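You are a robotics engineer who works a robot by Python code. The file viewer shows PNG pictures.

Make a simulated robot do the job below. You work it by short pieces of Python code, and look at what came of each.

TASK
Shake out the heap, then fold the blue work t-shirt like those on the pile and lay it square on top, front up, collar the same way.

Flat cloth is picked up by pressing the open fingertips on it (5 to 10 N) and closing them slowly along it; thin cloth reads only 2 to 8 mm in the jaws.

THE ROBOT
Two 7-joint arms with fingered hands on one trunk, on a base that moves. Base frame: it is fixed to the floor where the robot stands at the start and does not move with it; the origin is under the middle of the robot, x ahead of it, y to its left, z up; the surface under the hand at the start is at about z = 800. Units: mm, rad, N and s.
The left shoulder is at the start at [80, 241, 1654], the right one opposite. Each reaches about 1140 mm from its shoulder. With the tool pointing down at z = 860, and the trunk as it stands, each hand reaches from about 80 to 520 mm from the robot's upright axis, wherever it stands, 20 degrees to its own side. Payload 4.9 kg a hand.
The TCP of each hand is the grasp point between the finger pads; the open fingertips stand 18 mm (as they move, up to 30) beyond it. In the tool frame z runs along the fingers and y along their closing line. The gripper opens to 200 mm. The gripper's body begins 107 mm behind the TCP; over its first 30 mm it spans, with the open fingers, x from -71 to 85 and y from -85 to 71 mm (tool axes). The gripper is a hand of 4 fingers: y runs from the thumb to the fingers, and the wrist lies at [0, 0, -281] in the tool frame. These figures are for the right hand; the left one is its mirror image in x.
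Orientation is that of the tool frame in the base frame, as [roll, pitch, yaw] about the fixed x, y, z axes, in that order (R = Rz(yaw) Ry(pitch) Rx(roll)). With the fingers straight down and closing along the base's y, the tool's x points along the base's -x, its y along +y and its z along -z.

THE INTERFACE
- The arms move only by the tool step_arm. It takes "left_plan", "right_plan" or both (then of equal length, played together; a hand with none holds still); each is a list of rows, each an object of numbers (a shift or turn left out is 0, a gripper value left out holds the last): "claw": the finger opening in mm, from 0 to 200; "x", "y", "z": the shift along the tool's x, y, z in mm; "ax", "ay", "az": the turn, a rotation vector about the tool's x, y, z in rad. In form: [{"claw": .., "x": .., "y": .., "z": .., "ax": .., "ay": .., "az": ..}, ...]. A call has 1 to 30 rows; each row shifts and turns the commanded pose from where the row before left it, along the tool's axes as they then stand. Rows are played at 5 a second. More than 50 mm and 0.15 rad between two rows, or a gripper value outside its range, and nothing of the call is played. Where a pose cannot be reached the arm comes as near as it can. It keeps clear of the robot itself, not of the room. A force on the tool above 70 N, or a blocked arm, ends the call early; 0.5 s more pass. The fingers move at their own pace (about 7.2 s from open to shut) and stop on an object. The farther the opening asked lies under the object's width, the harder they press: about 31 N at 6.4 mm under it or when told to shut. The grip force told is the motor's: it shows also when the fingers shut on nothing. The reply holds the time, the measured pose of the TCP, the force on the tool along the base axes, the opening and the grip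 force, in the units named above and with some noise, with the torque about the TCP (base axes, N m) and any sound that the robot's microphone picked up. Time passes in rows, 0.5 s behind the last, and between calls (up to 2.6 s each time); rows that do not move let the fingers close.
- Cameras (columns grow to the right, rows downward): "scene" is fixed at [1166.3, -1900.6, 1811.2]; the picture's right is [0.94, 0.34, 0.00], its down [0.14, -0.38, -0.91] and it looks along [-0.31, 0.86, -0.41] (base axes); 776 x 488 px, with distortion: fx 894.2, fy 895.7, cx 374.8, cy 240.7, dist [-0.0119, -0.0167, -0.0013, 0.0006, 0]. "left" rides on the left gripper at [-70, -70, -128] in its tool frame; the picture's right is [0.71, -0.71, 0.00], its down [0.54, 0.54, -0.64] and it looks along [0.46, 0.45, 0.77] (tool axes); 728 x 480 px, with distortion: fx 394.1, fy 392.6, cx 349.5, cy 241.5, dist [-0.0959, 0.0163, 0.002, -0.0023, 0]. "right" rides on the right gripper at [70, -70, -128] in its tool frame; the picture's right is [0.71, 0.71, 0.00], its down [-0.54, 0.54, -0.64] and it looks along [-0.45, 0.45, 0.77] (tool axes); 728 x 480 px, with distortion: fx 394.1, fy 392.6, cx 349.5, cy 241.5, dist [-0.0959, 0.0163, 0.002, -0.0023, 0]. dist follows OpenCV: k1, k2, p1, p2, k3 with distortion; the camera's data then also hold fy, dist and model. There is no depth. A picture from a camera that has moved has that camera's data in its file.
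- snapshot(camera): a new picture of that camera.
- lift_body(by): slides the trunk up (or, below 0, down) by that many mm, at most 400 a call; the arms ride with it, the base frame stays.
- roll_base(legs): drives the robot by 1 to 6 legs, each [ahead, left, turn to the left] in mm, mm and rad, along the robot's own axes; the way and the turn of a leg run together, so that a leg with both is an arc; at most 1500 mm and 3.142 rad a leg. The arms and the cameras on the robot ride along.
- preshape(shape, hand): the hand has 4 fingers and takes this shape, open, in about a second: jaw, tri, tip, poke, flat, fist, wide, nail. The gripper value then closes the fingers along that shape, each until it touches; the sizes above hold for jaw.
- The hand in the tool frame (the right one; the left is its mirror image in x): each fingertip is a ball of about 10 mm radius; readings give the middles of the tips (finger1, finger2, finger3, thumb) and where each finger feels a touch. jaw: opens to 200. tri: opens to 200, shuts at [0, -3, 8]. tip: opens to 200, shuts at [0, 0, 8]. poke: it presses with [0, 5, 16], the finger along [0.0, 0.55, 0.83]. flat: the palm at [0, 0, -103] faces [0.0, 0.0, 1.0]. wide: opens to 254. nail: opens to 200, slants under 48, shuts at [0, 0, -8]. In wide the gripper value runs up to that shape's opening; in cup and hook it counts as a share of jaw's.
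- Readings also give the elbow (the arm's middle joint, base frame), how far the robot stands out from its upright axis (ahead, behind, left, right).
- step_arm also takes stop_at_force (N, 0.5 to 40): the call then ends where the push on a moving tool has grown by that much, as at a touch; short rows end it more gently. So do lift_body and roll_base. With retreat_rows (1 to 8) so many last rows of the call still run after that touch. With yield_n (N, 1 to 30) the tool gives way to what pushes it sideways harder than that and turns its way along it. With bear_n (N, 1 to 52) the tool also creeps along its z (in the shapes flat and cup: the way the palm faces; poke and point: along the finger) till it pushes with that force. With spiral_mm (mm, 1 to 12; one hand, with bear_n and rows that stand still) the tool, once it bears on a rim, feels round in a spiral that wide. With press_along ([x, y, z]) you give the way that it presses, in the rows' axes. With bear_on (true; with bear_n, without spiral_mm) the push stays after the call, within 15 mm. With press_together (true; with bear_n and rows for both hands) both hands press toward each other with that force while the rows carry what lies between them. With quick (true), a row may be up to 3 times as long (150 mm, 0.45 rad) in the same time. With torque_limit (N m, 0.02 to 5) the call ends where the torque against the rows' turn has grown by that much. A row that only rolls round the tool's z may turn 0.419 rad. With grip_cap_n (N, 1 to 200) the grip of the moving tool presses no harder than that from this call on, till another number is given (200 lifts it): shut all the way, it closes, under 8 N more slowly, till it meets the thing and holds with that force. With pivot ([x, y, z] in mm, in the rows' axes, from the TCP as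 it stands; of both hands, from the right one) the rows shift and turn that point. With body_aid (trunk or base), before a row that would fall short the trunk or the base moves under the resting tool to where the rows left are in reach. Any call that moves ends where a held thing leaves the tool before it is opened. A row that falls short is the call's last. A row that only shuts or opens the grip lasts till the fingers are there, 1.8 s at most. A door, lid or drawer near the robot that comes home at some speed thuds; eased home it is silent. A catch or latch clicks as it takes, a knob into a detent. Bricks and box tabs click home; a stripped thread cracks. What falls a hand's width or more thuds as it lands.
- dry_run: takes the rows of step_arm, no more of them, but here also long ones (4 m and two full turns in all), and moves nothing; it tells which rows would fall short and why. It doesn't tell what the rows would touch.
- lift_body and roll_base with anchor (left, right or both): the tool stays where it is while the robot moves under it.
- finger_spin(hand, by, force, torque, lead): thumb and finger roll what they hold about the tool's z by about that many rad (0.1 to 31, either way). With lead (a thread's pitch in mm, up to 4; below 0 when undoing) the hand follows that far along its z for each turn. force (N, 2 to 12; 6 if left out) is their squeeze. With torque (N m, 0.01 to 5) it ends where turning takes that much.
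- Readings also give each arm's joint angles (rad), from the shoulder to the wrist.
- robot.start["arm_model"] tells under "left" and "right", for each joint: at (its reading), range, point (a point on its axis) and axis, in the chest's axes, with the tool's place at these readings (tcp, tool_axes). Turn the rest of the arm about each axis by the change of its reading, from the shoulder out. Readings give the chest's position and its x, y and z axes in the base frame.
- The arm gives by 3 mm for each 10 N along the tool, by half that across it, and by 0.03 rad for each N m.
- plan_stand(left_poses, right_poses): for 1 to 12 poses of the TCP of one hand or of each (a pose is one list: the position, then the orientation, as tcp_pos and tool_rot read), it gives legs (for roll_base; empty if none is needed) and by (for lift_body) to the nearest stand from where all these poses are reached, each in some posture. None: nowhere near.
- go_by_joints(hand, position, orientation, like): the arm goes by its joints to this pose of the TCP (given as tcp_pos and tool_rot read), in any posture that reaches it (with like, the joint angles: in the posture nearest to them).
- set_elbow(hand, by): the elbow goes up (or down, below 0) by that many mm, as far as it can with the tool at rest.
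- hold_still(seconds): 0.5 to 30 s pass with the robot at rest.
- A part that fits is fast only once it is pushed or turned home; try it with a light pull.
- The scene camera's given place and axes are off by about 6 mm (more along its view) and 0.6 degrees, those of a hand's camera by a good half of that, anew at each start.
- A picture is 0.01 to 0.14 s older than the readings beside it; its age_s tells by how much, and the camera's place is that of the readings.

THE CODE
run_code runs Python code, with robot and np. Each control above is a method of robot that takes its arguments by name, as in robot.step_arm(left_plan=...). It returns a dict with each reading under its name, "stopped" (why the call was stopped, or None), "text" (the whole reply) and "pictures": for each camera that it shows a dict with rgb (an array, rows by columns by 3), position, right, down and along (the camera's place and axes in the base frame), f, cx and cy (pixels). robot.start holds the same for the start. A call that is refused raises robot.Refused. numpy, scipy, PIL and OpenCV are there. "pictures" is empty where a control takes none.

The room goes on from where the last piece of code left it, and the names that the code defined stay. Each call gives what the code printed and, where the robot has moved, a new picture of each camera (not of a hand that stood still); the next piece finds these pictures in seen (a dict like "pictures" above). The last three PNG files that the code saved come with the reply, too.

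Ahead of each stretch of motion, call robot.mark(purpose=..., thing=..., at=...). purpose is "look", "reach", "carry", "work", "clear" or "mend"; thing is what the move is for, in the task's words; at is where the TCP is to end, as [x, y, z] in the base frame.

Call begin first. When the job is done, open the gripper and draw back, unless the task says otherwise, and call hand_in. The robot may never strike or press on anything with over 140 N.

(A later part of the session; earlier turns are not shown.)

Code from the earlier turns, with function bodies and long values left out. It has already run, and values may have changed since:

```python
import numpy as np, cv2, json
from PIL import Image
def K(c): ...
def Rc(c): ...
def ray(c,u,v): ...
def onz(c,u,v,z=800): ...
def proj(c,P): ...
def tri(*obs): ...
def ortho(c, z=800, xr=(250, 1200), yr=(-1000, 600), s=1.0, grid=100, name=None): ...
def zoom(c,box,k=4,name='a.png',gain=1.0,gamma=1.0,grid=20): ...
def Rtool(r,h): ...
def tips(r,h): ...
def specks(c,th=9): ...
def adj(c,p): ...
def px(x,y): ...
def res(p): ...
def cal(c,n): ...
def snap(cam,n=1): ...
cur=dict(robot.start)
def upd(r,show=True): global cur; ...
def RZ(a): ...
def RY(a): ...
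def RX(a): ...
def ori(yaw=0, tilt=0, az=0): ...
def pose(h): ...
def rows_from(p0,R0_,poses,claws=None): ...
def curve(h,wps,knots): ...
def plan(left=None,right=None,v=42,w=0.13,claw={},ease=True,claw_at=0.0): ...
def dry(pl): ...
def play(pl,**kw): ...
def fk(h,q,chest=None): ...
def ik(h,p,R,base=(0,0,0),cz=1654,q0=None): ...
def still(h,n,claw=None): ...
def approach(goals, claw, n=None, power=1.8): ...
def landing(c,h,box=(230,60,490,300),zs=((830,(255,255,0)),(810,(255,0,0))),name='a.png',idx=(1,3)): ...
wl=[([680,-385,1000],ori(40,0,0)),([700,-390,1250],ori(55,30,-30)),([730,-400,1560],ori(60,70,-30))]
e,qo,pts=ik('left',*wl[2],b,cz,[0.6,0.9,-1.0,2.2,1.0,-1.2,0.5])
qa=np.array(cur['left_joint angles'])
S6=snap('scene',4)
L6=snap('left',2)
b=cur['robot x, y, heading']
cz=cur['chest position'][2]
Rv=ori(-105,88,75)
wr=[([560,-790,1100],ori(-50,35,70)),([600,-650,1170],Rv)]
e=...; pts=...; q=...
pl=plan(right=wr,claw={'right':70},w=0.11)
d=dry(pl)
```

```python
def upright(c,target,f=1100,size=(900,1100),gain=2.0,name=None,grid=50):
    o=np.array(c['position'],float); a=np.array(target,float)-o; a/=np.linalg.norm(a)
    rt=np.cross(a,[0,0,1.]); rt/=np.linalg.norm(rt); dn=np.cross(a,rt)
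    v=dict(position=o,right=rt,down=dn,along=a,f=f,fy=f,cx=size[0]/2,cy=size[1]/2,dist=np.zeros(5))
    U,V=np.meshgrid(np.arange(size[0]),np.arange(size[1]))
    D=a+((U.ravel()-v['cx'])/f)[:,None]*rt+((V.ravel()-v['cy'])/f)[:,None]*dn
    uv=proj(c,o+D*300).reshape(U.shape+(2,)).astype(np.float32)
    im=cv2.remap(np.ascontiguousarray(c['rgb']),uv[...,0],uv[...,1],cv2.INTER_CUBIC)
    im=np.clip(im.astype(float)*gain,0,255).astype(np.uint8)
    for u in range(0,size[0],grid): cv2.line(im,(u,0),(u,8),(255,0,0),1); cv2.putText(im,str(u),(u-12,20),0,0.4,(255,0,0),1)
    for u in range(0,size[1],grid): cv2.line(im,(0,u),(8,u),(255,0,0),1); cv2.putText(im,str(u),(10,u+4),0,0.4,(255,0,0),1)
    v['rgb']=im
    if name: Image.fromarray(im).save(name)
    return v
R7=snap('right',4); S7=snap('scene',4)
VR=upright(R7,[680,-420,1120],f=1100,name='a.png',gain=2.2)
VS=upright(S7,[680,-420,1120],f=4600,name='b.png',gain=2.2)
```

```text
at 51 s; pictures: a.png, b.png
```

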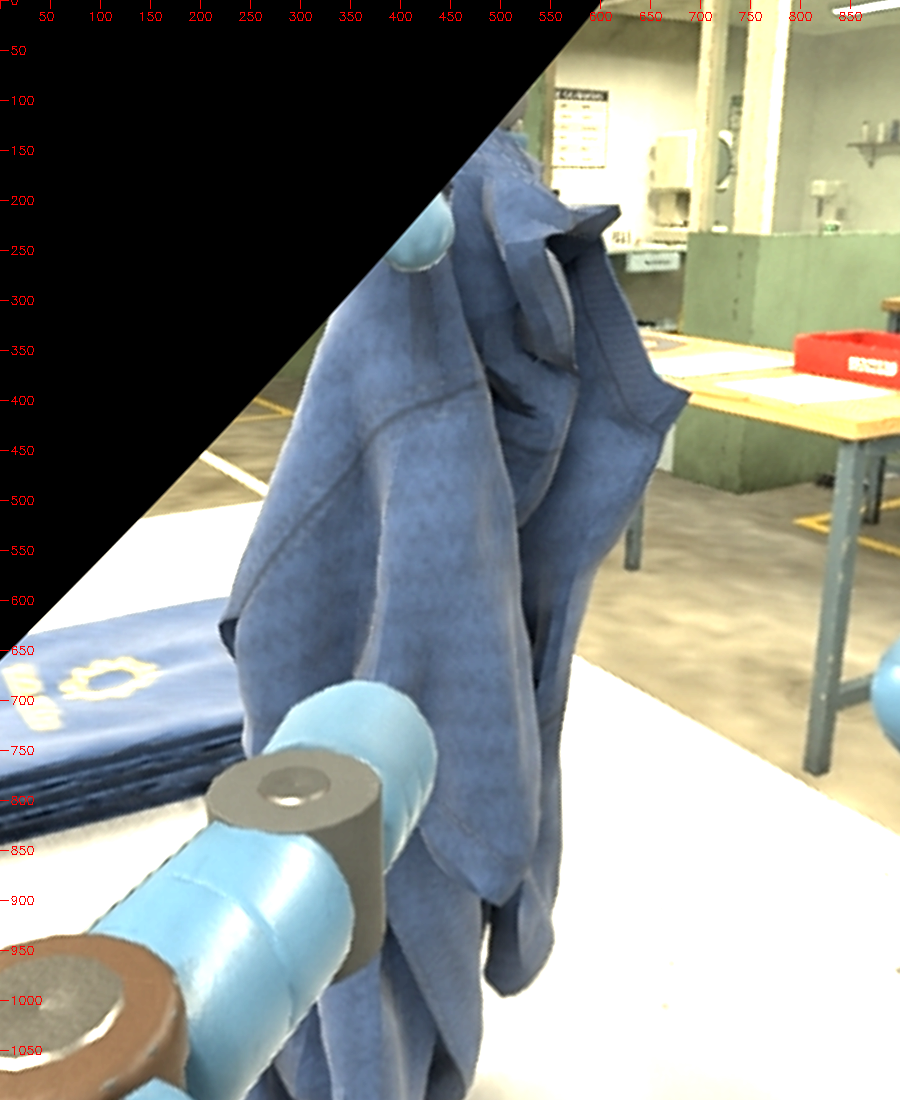

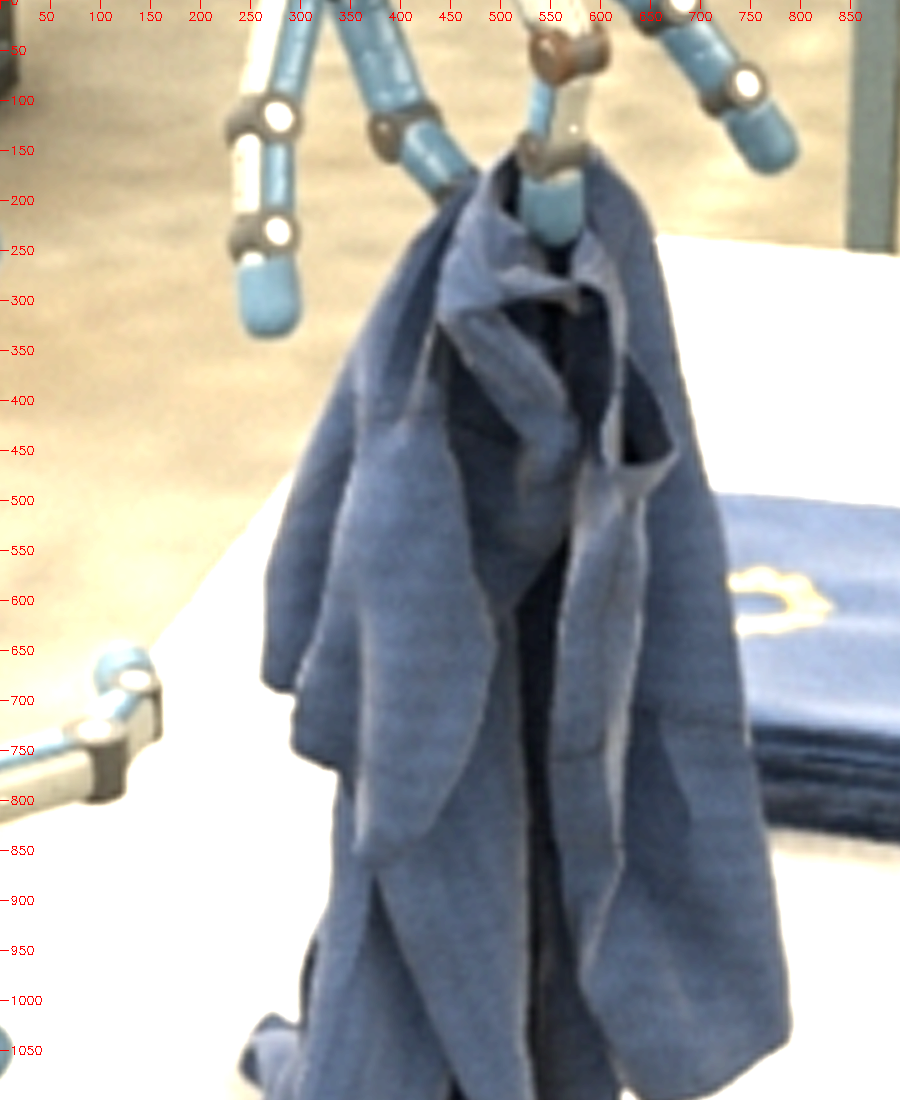

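```python
for n,a,b_ in (('L shoulder tip',(485,382),(443,415)),('L seam mid',(365,440),(355,425)),('L seam 410',(410,408),(405,418)),('L armpit',(225,635),(265,680)),('L cuff',(500,902),(385,865)),('L sleeve edge',(530,640),(495,640)),('R neck',(688,395),(675,445)),('R shoulder',(560,715),(612,748)),('R shoulder back',(538,722),(552,757)),('collar pt',(618,208),(580,305)),('R cuff',(505,995),(660,1115))):
    print(n,tri((VR,*a),(VS,*b_)))
print(tips(cur,'left'))
```

```text
L shoulder tip (array([ 683.3, -438.9, 1182.7]), [0.7, 0.7])
L seam mid (array([ 644.9, -424.7, 1166.2]), [1.2, 1.2])
L seam 410 (array([ 663.4, -422.9, 1173. ]), [0.9, 0.9])
L armpit (array([ 603.1, -411. , 1075.8]), [22.2, 22.2])
L cuff (array([ 670.8, -473.5, 1010.7]), [2.7, 2.7])
L sleeve edge (array([ 702.7, -438. , 1090.6]), [3.5, 3.5])
R neck (array([ 770.1, -436.5, 1175.6]), [4.3, 4.3])
R shoulder (array([ 739.2, -406.5, 1037.4]), [3.0, 3.0])
R shoulder back (array([ 720.3, -419.8, 1040.8]), [0.5, 0.5])
collar pt (array([ 734.3, -441.4, 1235. ]), [3.6, 3.6])
R cuff (array([ 747.4, -354.6,  851.5]), [0.9, 0.9])
[[ 767.3 -295.8 1246.8]
 [ 694.5 -383.5 1239.8]
 [ 638.  -485.9 1236. ]
 [ 711.3 -397.7 1249.4]]
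at 51 s; pictures: none, as the robot has not moved
```

```python
pL,RL=pose('left')
RL2=ori(25,32,-42); Rv2=ori(-82,90,98)
pl=plan(left=[([700,-385,1262],RL2)],right=[([672,-505,1150],Rv2)],claw={'right':50},v=20,w=0.06); d=dry(pl)
if 'every row is in reach' in d['text']:
    robot.mark(purpose="reach",thing="blue work t-shirt (first shoulder)",at=[665,-430,1150])
    r=play(pl)
    R8=snap('right',4); S8=snap('scene',4)
    VR=upright(R8,[670,-420,1140],f=700,name='a.png',gain=2.2)
    VS=upright(S8,[670,-420,1140],f=4600,name='b.png',gain=2.2)
```

```text
11 rows: every row is in reach
left fingertips at the last pose, as now bent (base frame): [[802.0, -333.0, 1281.0], [699.0, -377.0, 1256.0], [604.0, -441.0, 1233.0], [706.0, -398.0, 1266.0]]
right fingertips at the last pose, as now bent (base frame): [[673.0, -516.0, 1294.0], [715.0, -491.0, 1151.0], [674.0, -516.0, 1008.0], [626.0, -504.0, 1150.0]]
t 54.0 stopped: None base [17.1, -421.4, -0.002] chest z 1523.3
  left [700.2, -384.6, 1261.9] [-2.613, 0.206, -2.644] F [2.3, 0.1, -1.2] open 23.8 grip 30.8 q [-1.196, 1.337, 1.471, 2.119, -0.838, -1.772, 1.239]
  right [671.8, -505.6, 1150.6] [1.387, -1.567, -2.815] F [-4.1, 2.0, 1.5] open 50.0 grip 0.0 q [0.888, 0.616, -1.157, 1.356, 2.122, -1.496, 0.045]
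at 55 s; pictures: scene, right, left, a.png, b.png
```

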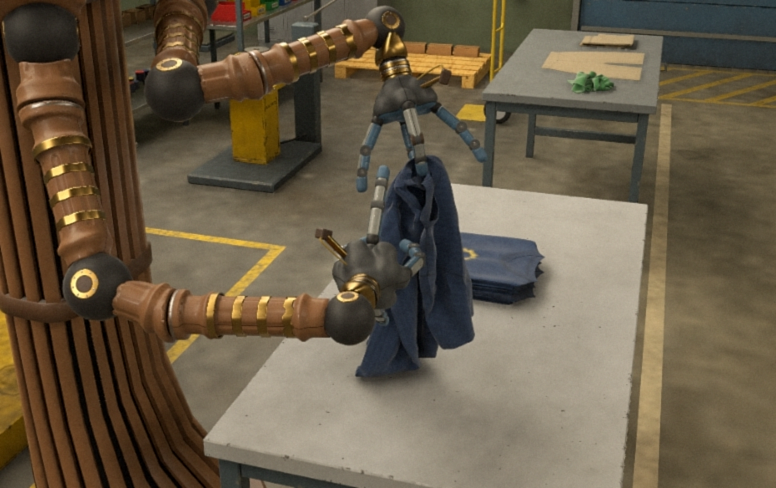

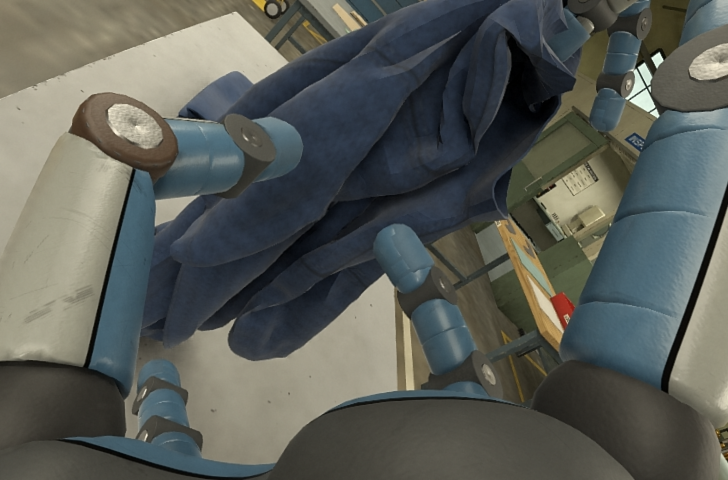

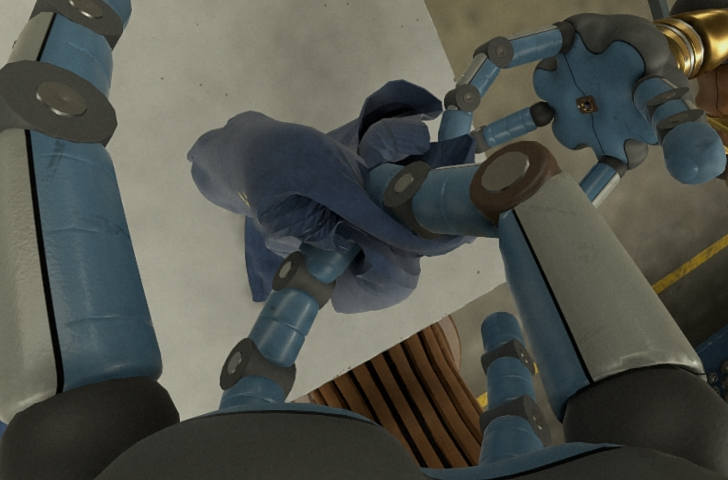

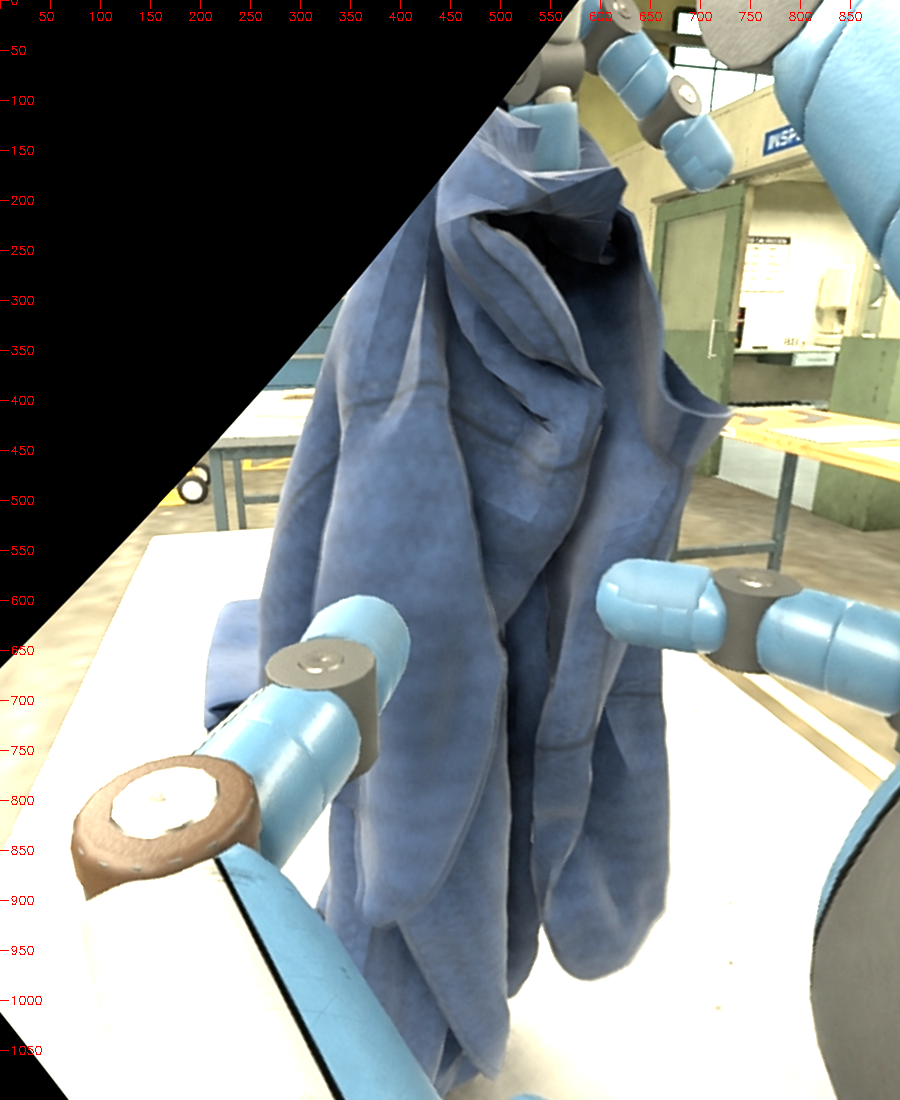

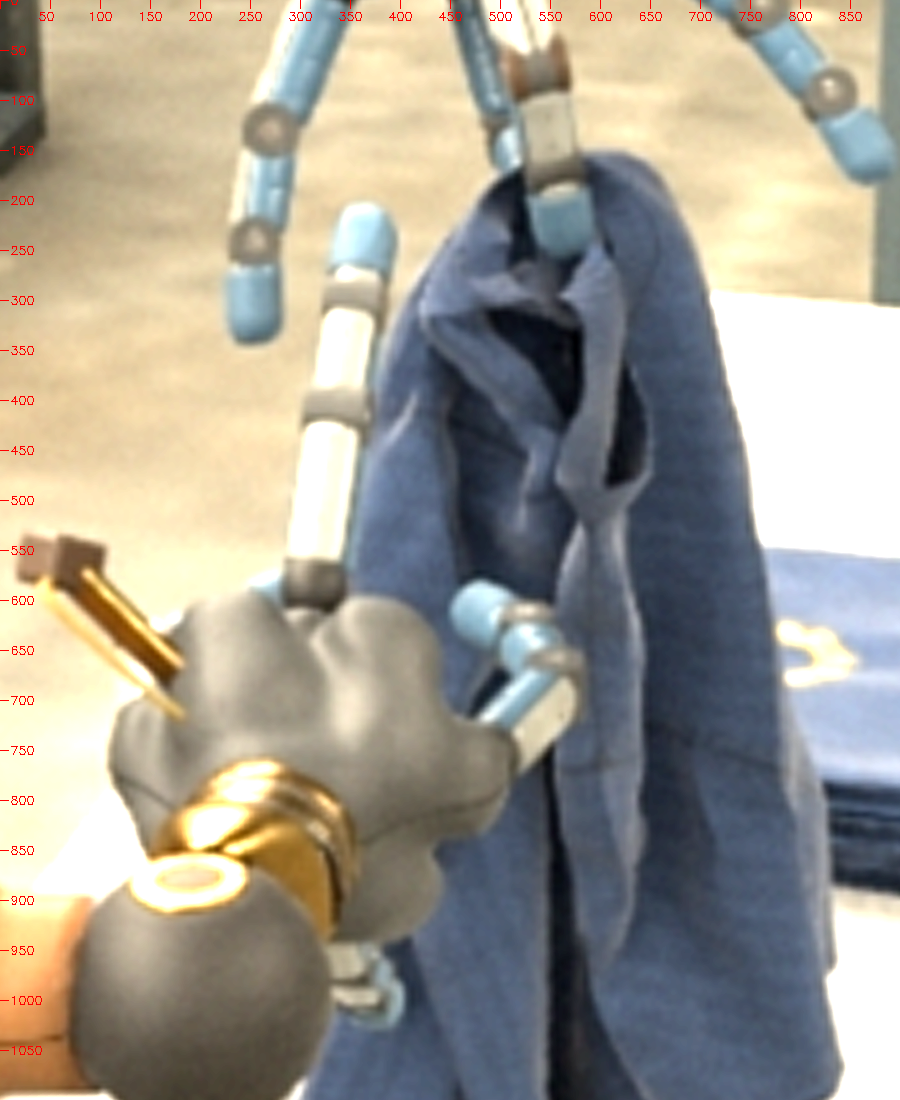

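```python
L8=snap('left',3)
zoom(L8,(320,60,500,200),7,'c.png',gain=2.2,grid=10)
VR2=upright(R8,[700,-430,1180],f=1300,size=(1000,1000),name='a.png',gain=2.4)
VS2=upright(S8,[700,-430,1180],f=9000,size=(1000,1000),name='b.png',gain=2.6)
for n,a,b_ in (('tip',(600,385),(565,435)),('seamV',(545,470),(525,515)),('flap1',(445,385),(450,420)),('R neck',(733,413),(645,470)),('R shoulder',(590,740),(635,755)),('R sh back',(540,748),(565,770)),('collar pt',(617,168),(560,295))):
    print(n,tri((VR,*a),(VS,*b_)))
```

```text
tip (array([ 716.8, -429.5, 1195.3]), [0.0, 0.0])
seamV (array([ 701.1, -429.1, 1165.3]), [3.3, 3.3])
flap1 (array([ 669.3, -420.6, 1193.8]), [2.0, 2.0])
R neck (array([ 752.3, -447.1, 1190.3]), [2.6, 2.6])
R shoulder (array([ 735.1, -402.3, 1051.1]), [6.2, 6.2])
R sh back (array([ 710.8, -407.2, 1048.2]), [1.6, 1.6])
collar pt (array([ 715.5, -437.5, 1253.6]), [2.3, 2.3])
at 55 s; pictures: c.png, a.png, b.png
```

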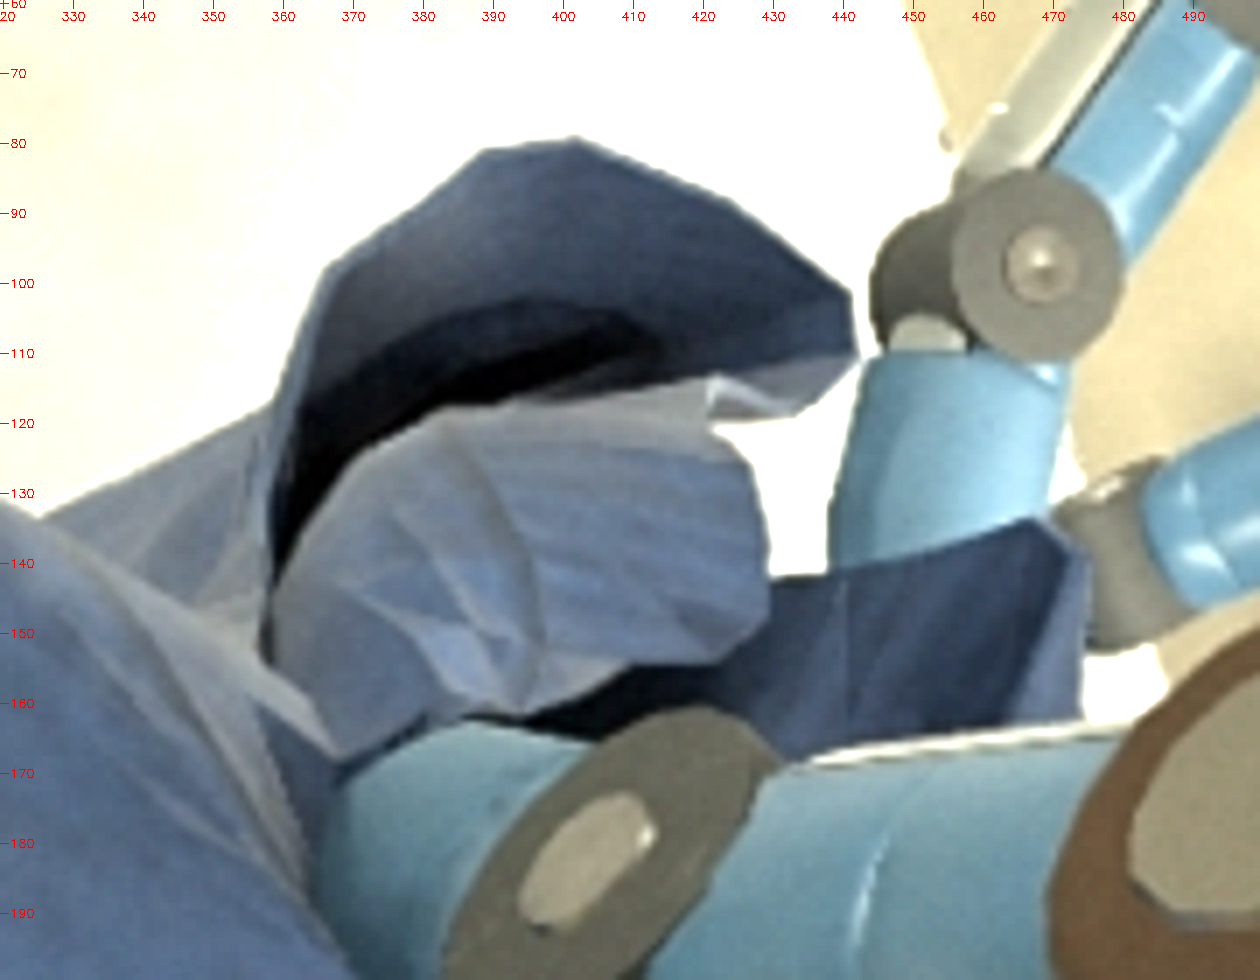

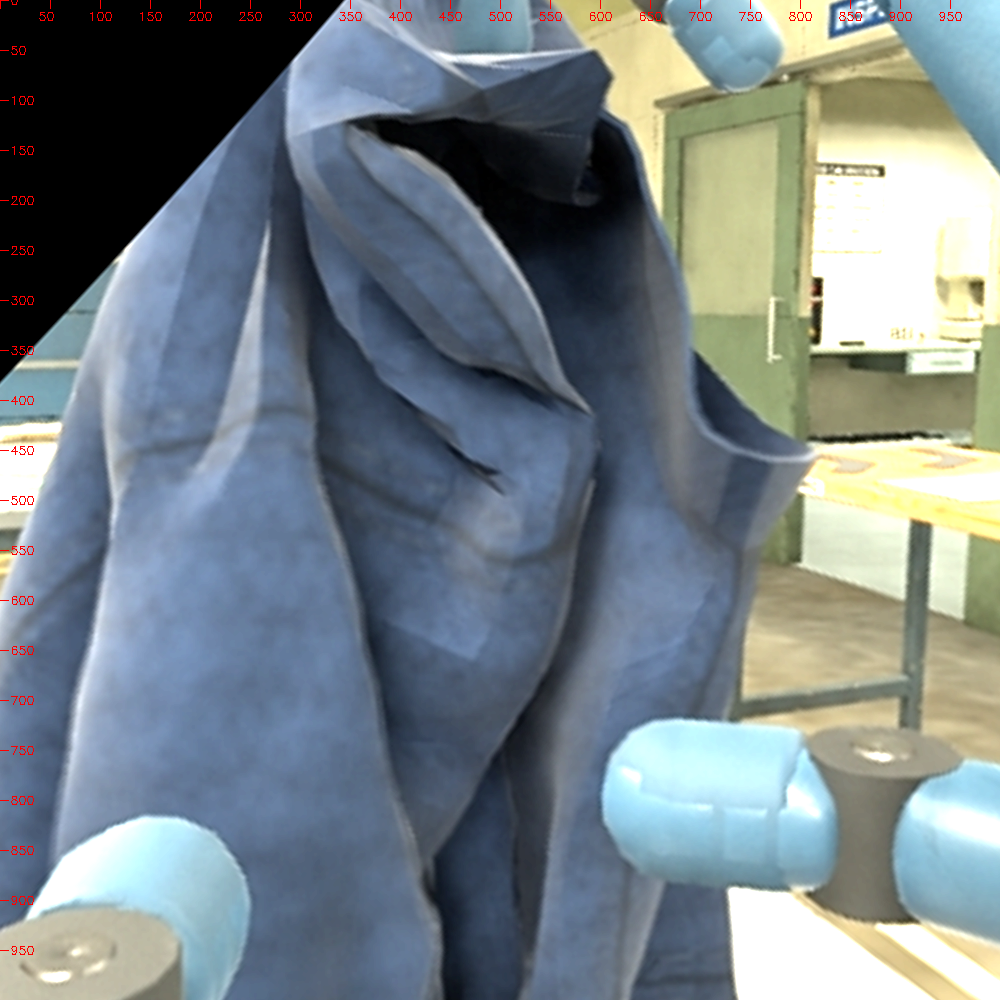

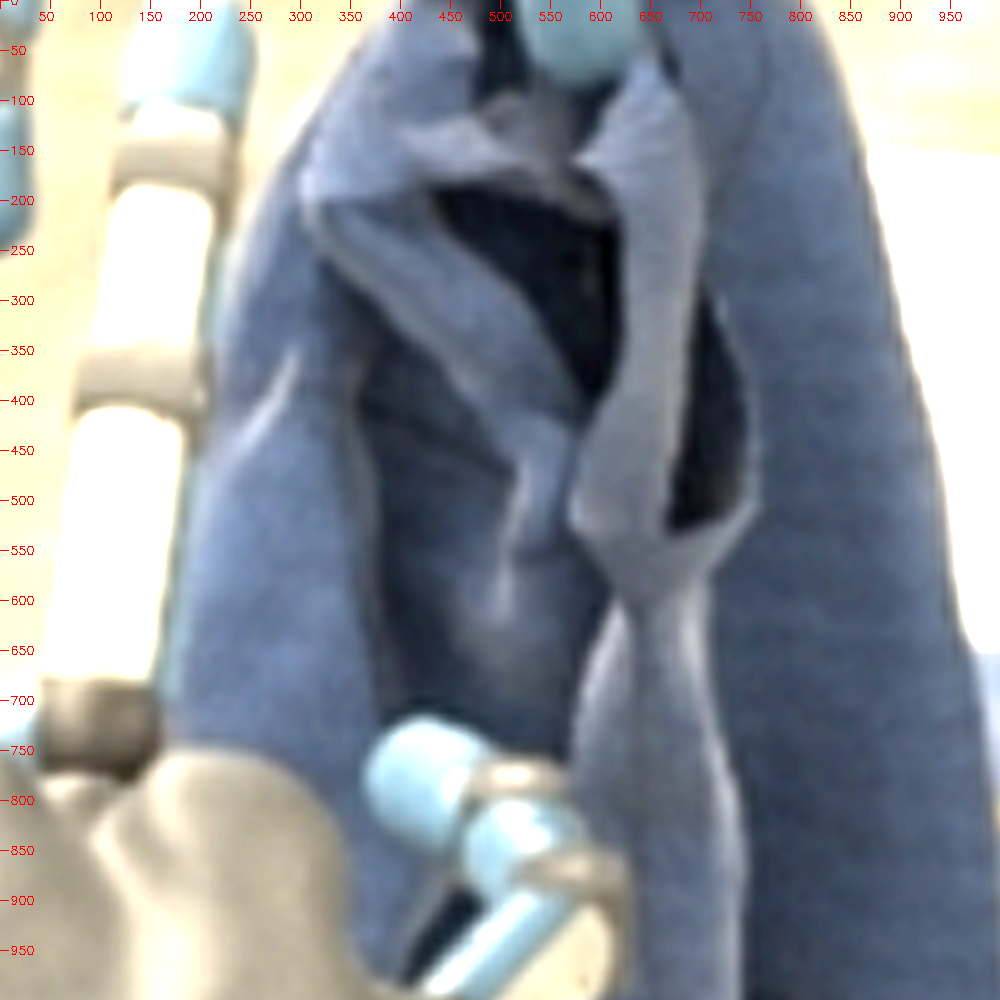

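```python
Rg=Rv2@RZ(22)
print(np.round(Rg,2).tolist())
pl=plan(right=[([711,-468,1172],Rg),([705,-426,1174],Rg)],claw={'right':24},v=10,w=0.06); d=dry(pl)
```

```text
[[0.37, 0.92, -0.14], [0.05, 0.13, 0.99], [0.93, -0.37, -0.0]]
13 rows: every row is in reach
right fingertips at the last pose, as now bent (base frame): [[761.0, -432.0, 1309.0], [736.0, -413.0, 1161.0], [653.0, -447.0, 1039.0], [672.0, -422.0, 1187.0]]
at 55 s; pictures: scene
```

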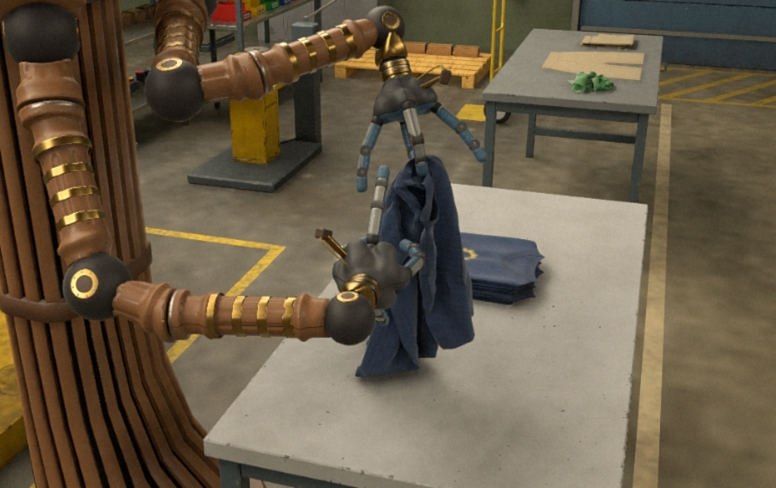

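```python
r=play(pl)
R9=snap('right',3)
VR2=upright(R9,pose('right')[0],f=800,size=(1000,900),name='a.png',gain=2.4)
print(tips(cur,'right'))
```

```text
t 58.4 stopped: None base [17.1, -421.4, -0.002] chest z 1523.4
  left [700.6, -385.3, 1261.7] [-2.613, 0.208, -2.644] F [3.6, 0.9, -1.2] open 23.8 grip 31.2 q [-1.197, 1.337, 1.471, 2.117, -0.838, -1.77, 1.243]
  right [705.0, -425.8, 1173.8] [-1.559, -1.189, 0.129] F [-0.6, 2.3, 1.6] open 23.2 grip 0.1 q [0.73, 0.698, -1.183, 1.319, 2.199, -1.33, 0.426]
[[ 760.2 -430.8 1307.7]
 [ 724.3 -415.2 1166.3]
 [ 653.  -445.1 1041.3]
 [ 683.6 -420.9 1182.2]]
at 59 s; pictures: scene, right, a.png
```

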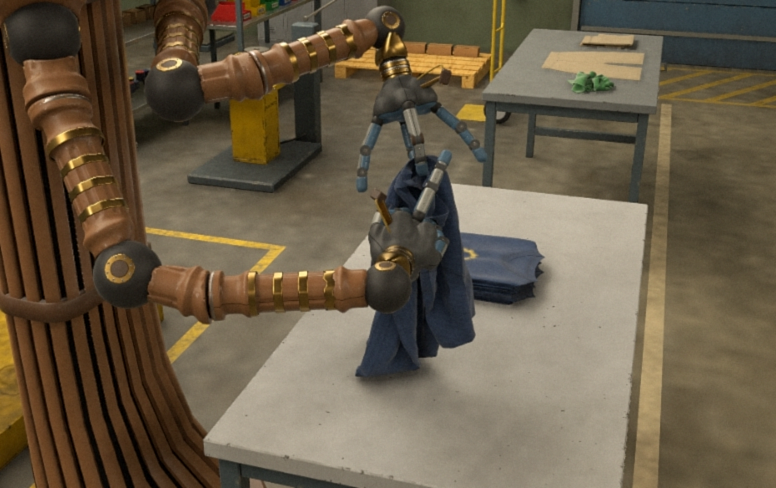

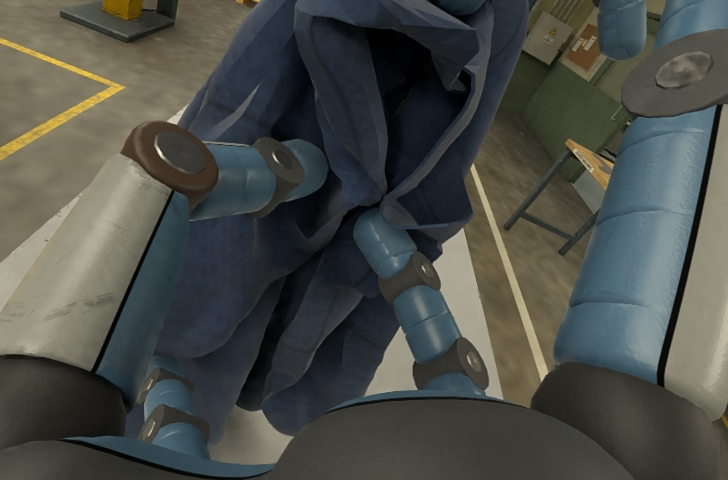

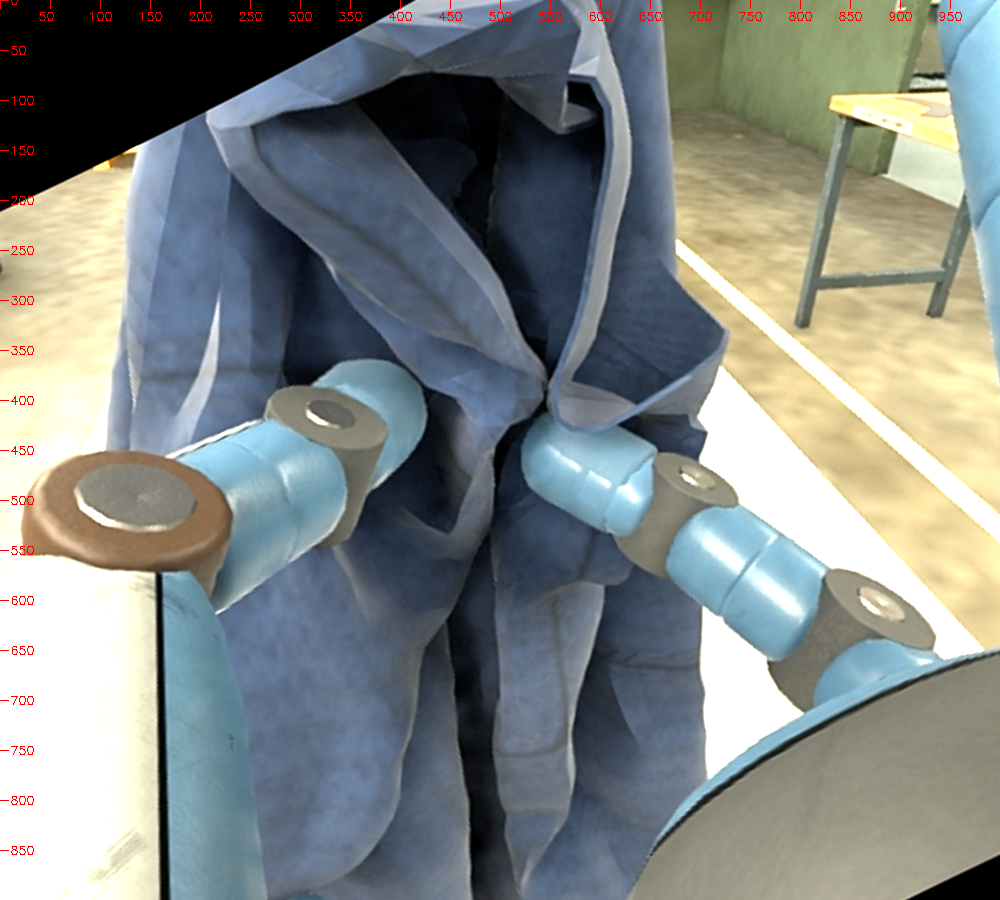

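```python
robot.mark(purpose="work",thing="blue work t-shirt (pinch the first shoulder)",at=[705,-422,1174])
r=upd(robot.step_arm(right_plan=[dict(z=2,claw=16),dict(z=2,claw=8),dict(claw=0),dict(claw=0)]))
print(cur['right_fingertips'])
R9=snap('right',3)
VR2=upright(R9,pose('right')[0],f=800,size=(1000,900),name='a.png',gain=2.4)
```

```text
t 60.3 stopped: None base [17.1, -421.4, -0.002] chest z 1523.5
  left [700.6, -385.2, 1261.8] [-2.613, 0.208, -2.642] F [3.7, 0.9, -1.1] open 23.8 grip 31.4 q [-1.197, 1.337, 1.471, 2.119, -0.838, -1.77, 1.243]
  right [704.6, -421.2, 1174.1] [-1.557, -1.189, 0.129] F [-1.6, 0.6, 1.2] open 20.5 grip 30.8 q [0.723, 0.695, -1.182, 1.323, 2.197, -1.325, 0.426]
[[126.3, -0.3, 0.6], [0.0, 9.5, 1.7], [-128.2, -0.6, 0.5], [0.1, -10.0, 3.0]]
at 61 s; pictures: scene, right, a.png
```

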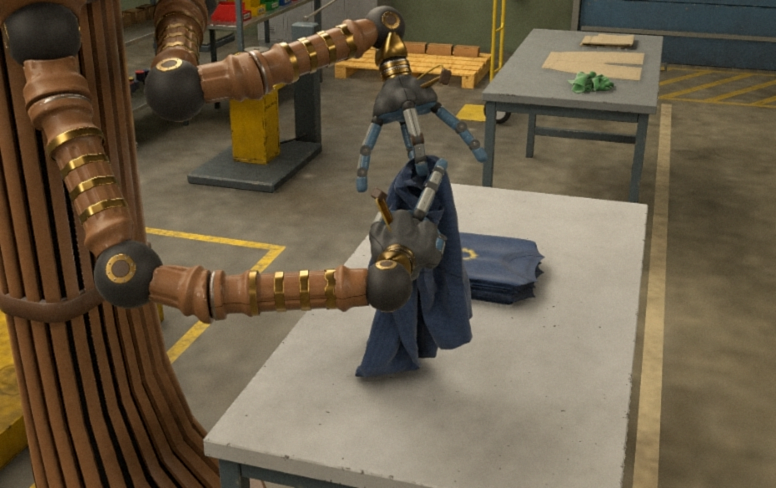

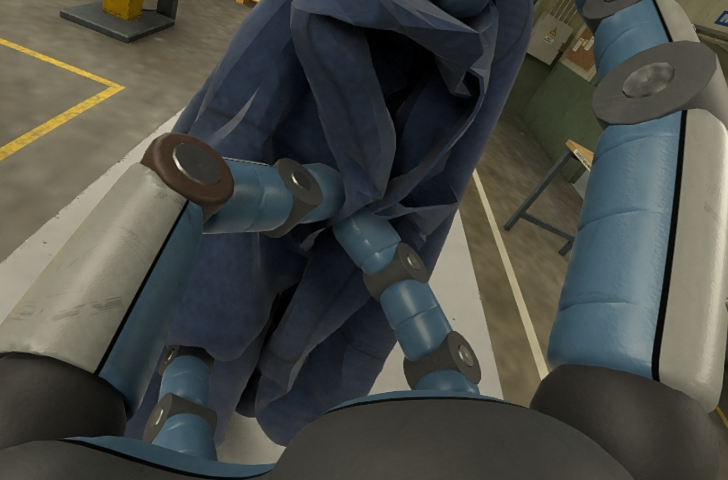

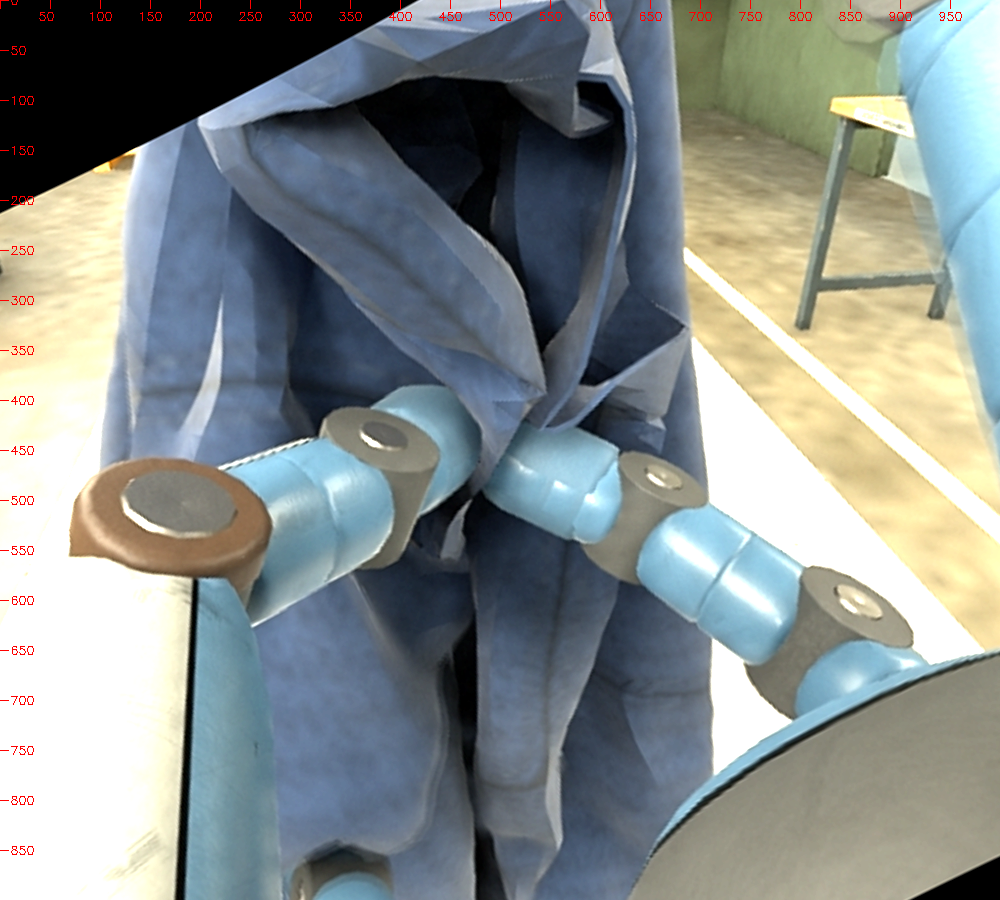

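```python
robot.mark(purpose="work",thing="blue work t-shirt (take it over by the shoulder)",at=[703,-462,1190])
r=play(plan(right=[([703,-462,1190],None)],v=10))
R9=snap('right',3)
VR2=upright(R9,pose('right')[0],f=800,size=(1000,900),name='a.png',gain=2.4)
```

```text
t 63.3 stopped: None base [17.1, -421.4, -0.002] chest z 1523.5
  left [700.6, -385.3, 1261.8] [-2.613, 0.208, -2.642] F [3.7, 0.7, -1.2] open 23.8 grip 30.8 q [-1.197, 1.337, 1.471, 2.117, -0.838, -1.77, 1.243]
  right [702.8, -462.6, 1190.0] [-1.559, -1.189, 0.127] F [-1.4, 2.0, 0.0] open 20.5 grip 30.3 q [0.785, 0.702, -1.164, 1.349, 2.194, -1.384, 0.461]
at 64 s; pictures: scene, right, a.png
```

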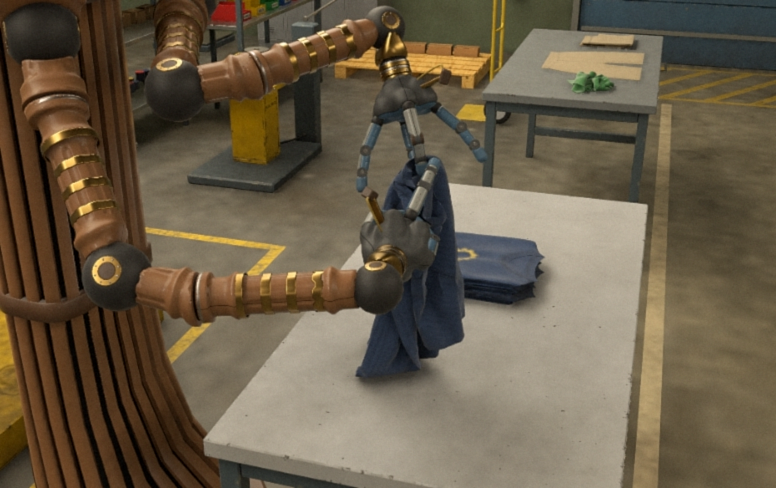

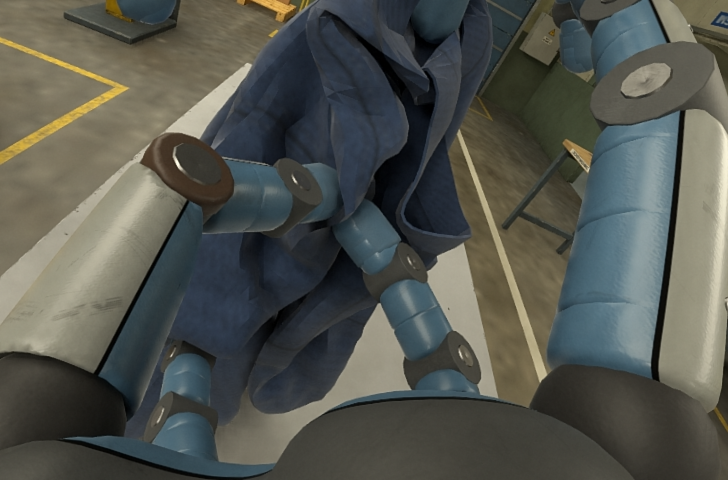

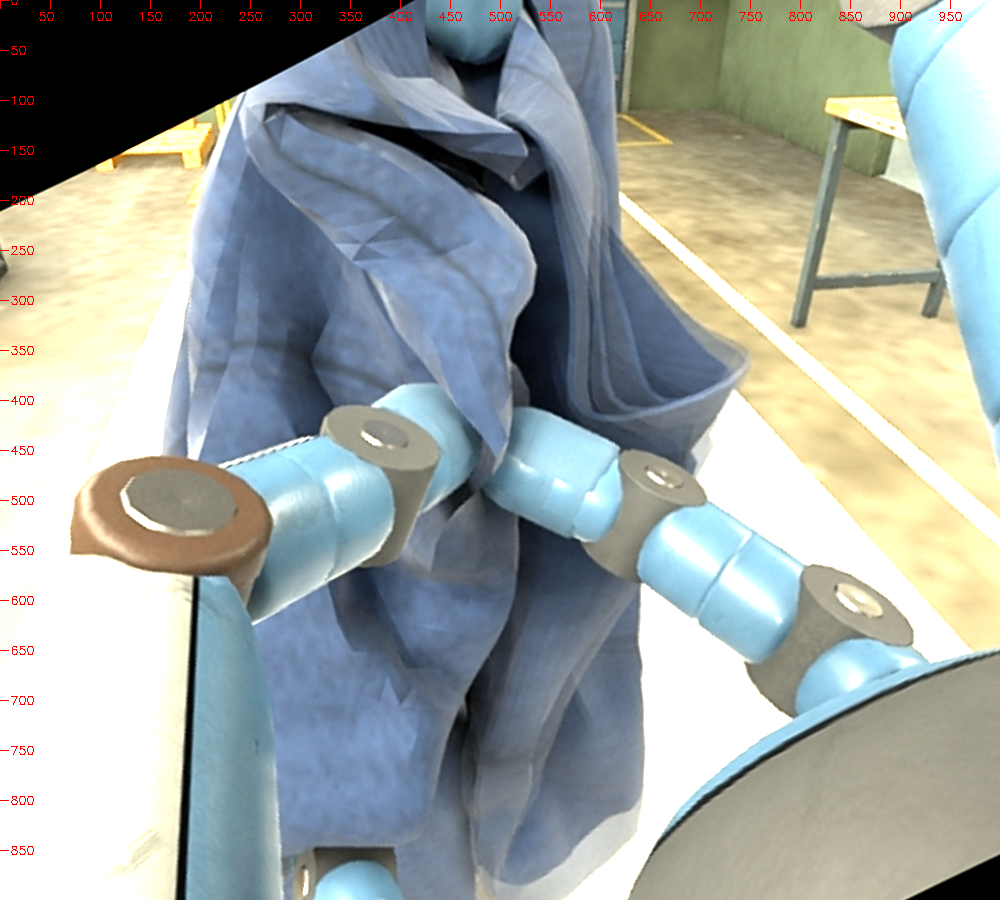

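```python
robot.mark(purpose="clear",thing="blue work t-shirt (left hand lets go of the collar)",at=[680,-230,1300])
r=upd(robot.step_arm(left_plan=[dict(claw=60)]*3),False)
pl=plan(left=[([690,-340,1300],None),([690,-200,1310],ori(0,50,-30))],right=[([703,-475,1200],None),([690,-520,1290],ori(-85,55,75))],v=30,w=0.1,claw={'left':60})
d=dry(pl)
if 'every row is in reach' in d['text']: r=play(pl)
```

```text
13 rows: every row is in reach
left fingertips at the last pose, as now bent (base frame): [[789.0, -173.0, 1414.0], [702.0, -166.0, 1290.0], [575.0, -217.0, 1222.0], [689.0, -239.0, 1321.0]]
right fingertips at the last pose, as now bent (base frame): [[670.0, -444.0, 1376.0], [699.0, -519.0, 1292.0], [713.0, -586.0, 1198.0], [681.0, -517.0, 1286.0]]
t 69.7 stopped: None base [17.1, -421.4, -0.002] chest z 1523.1
  left [690.3, -200.1, 1310.7] [-2.614, 0.717, -2.944] F [4.4, -1.9, 0.1] open 59.5 grip 0.1 q [-0.862, 1.665, 1.696, 2.344, -0.763, -1.787, 0.115]
  right [689.8, -519.6, 1290.6] [2.693, -0.88, 1.867] F [-1.4, 2.3, -1.0] open 20.2 grip 30.9 q [1.042, 0.99, -1.278, 1.997, 1.587, -1.196, 0.689]
at 70 s; pictures: scene, right, left
```

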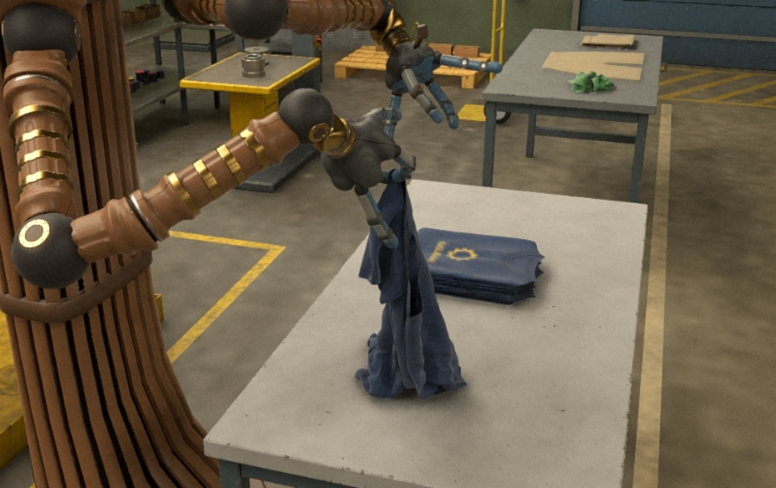

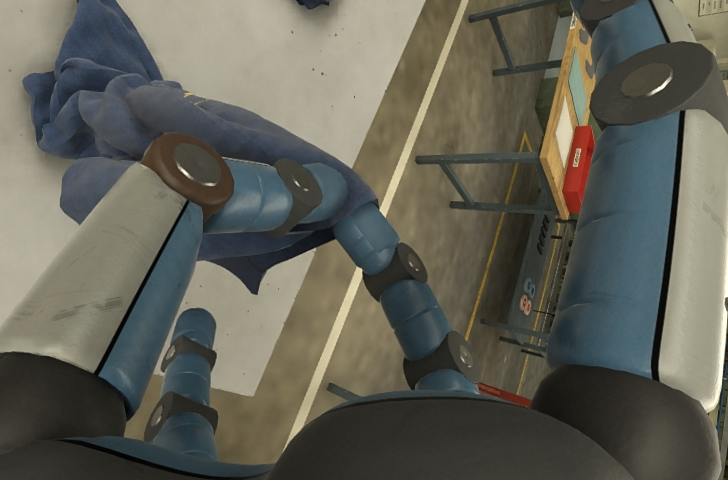

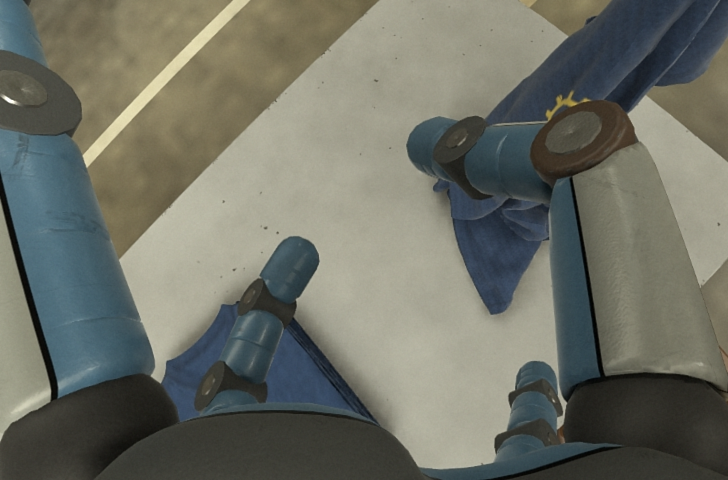

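```python
S10=snap('scene',3); L10=snap('left',2); R10=snap('right',2)
VS=upright(S10,[690,-500,1060],f=3200,name='a.png',gain=2.3)
zoom(R10,(10,0,400,310),3.2,'b.png',gain=2.2)
print(cur['left_elbow'],cur['right_elbow'])
b=cur['robot x, y, heading']; cz=cur['chest position'][2]
for p,R in (([620,-190,1170],ori(-75,88,-75)),([600,-200,1170],ori(-50,88,-50))):
  for q0 in ([1.6,0.29,-1.27,1.8,1.82,-1.58,0.3],[1.0,0.6,-1.2,1.8,-1.3,1.5,-2.8]):
    e,qo,pts=ik('left',p,R,b,cz,q0); print(round(e,1),np.round(qo,2).tolist(),pts[3])
e,qo,pts=ik('left',[620,-190,1170],ori(-75,88,-75),b,cz,[1.6,0.29,-1.27,1.8,1.82,-1.58,0.3])
qa=np.array(cur['left_joint angles'])
for t in np.linspace(0,1,9):
    p,R,pts=fk('left',qa+(qo-qa)*t); print(p+[b[0]+4,b[1]-4,cz],np.round(R[:,2],2).tolist(),pts[3]+[b[0]+4,b[1]-4,cz])
```

```text
[420.0, -492.0, 1560.0] [323.0, -970.0, 1287.0]
0.0 [1.49, 0.36, -1.22, 1.72, 1.87, -1.52, 0.27] [ 149.5  -12.9 1109.7]
0.0 [1.41, 0.3, -1.08, 1.72, -1.33, 1.59, -2.86] [ 157.6  -37.5 1101.7]
0.0 [1.58, -0.25, -0.88, 2.07, 1.36, -1.67, 0.33] [ 130.  -265.9 1083.4]
0.0 [1.28, -0.19, -0.64, 2.07, -1.73, 1.57, -2.79] [ 106.3 -237.  1077.5]
[ 681.5 -197.4 1315.6] [0.66, -0.38, -0.64] [ 416.3 -491.7 1561.8]
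[ 744.6   21.6 1502.1] [0.94, 0.02, -0.35] [ 493.6 -386.5 1504.1]
[ 737.6  108.2 1680.7] [0.99, 0.17, -0.04] [ 528.9 -266.4 1445.2]
[ 750.5   82.5 1759.7] [0.99, 0.06, 0.08] [ 521.1 -148.  1384.3]
[ 793.1   25.1 1702.3] [0.99, -0.14, -0.06] [ 474.   -46.9 1321.9]
[ 813.1  -17.2 1542.1] [0.88, -0.35, -0.33] [ 397.    23.1 1259.7]
[ 773.4  -55.5 1357.2] [0.64, -0.59, -0.49] [ 304.7   52.5 1201. ]
[ 692.6 -114.6 1221.9] [0.4, -0.83, -0.39] [ 215.7   38.5 1149.6]
[ 619.5 -188.8 1170. ] [0.26, -0.96, -0.03] [ 148.6  -12.6 1109.7]
at 71 s; pictures: a.png, b.png
```

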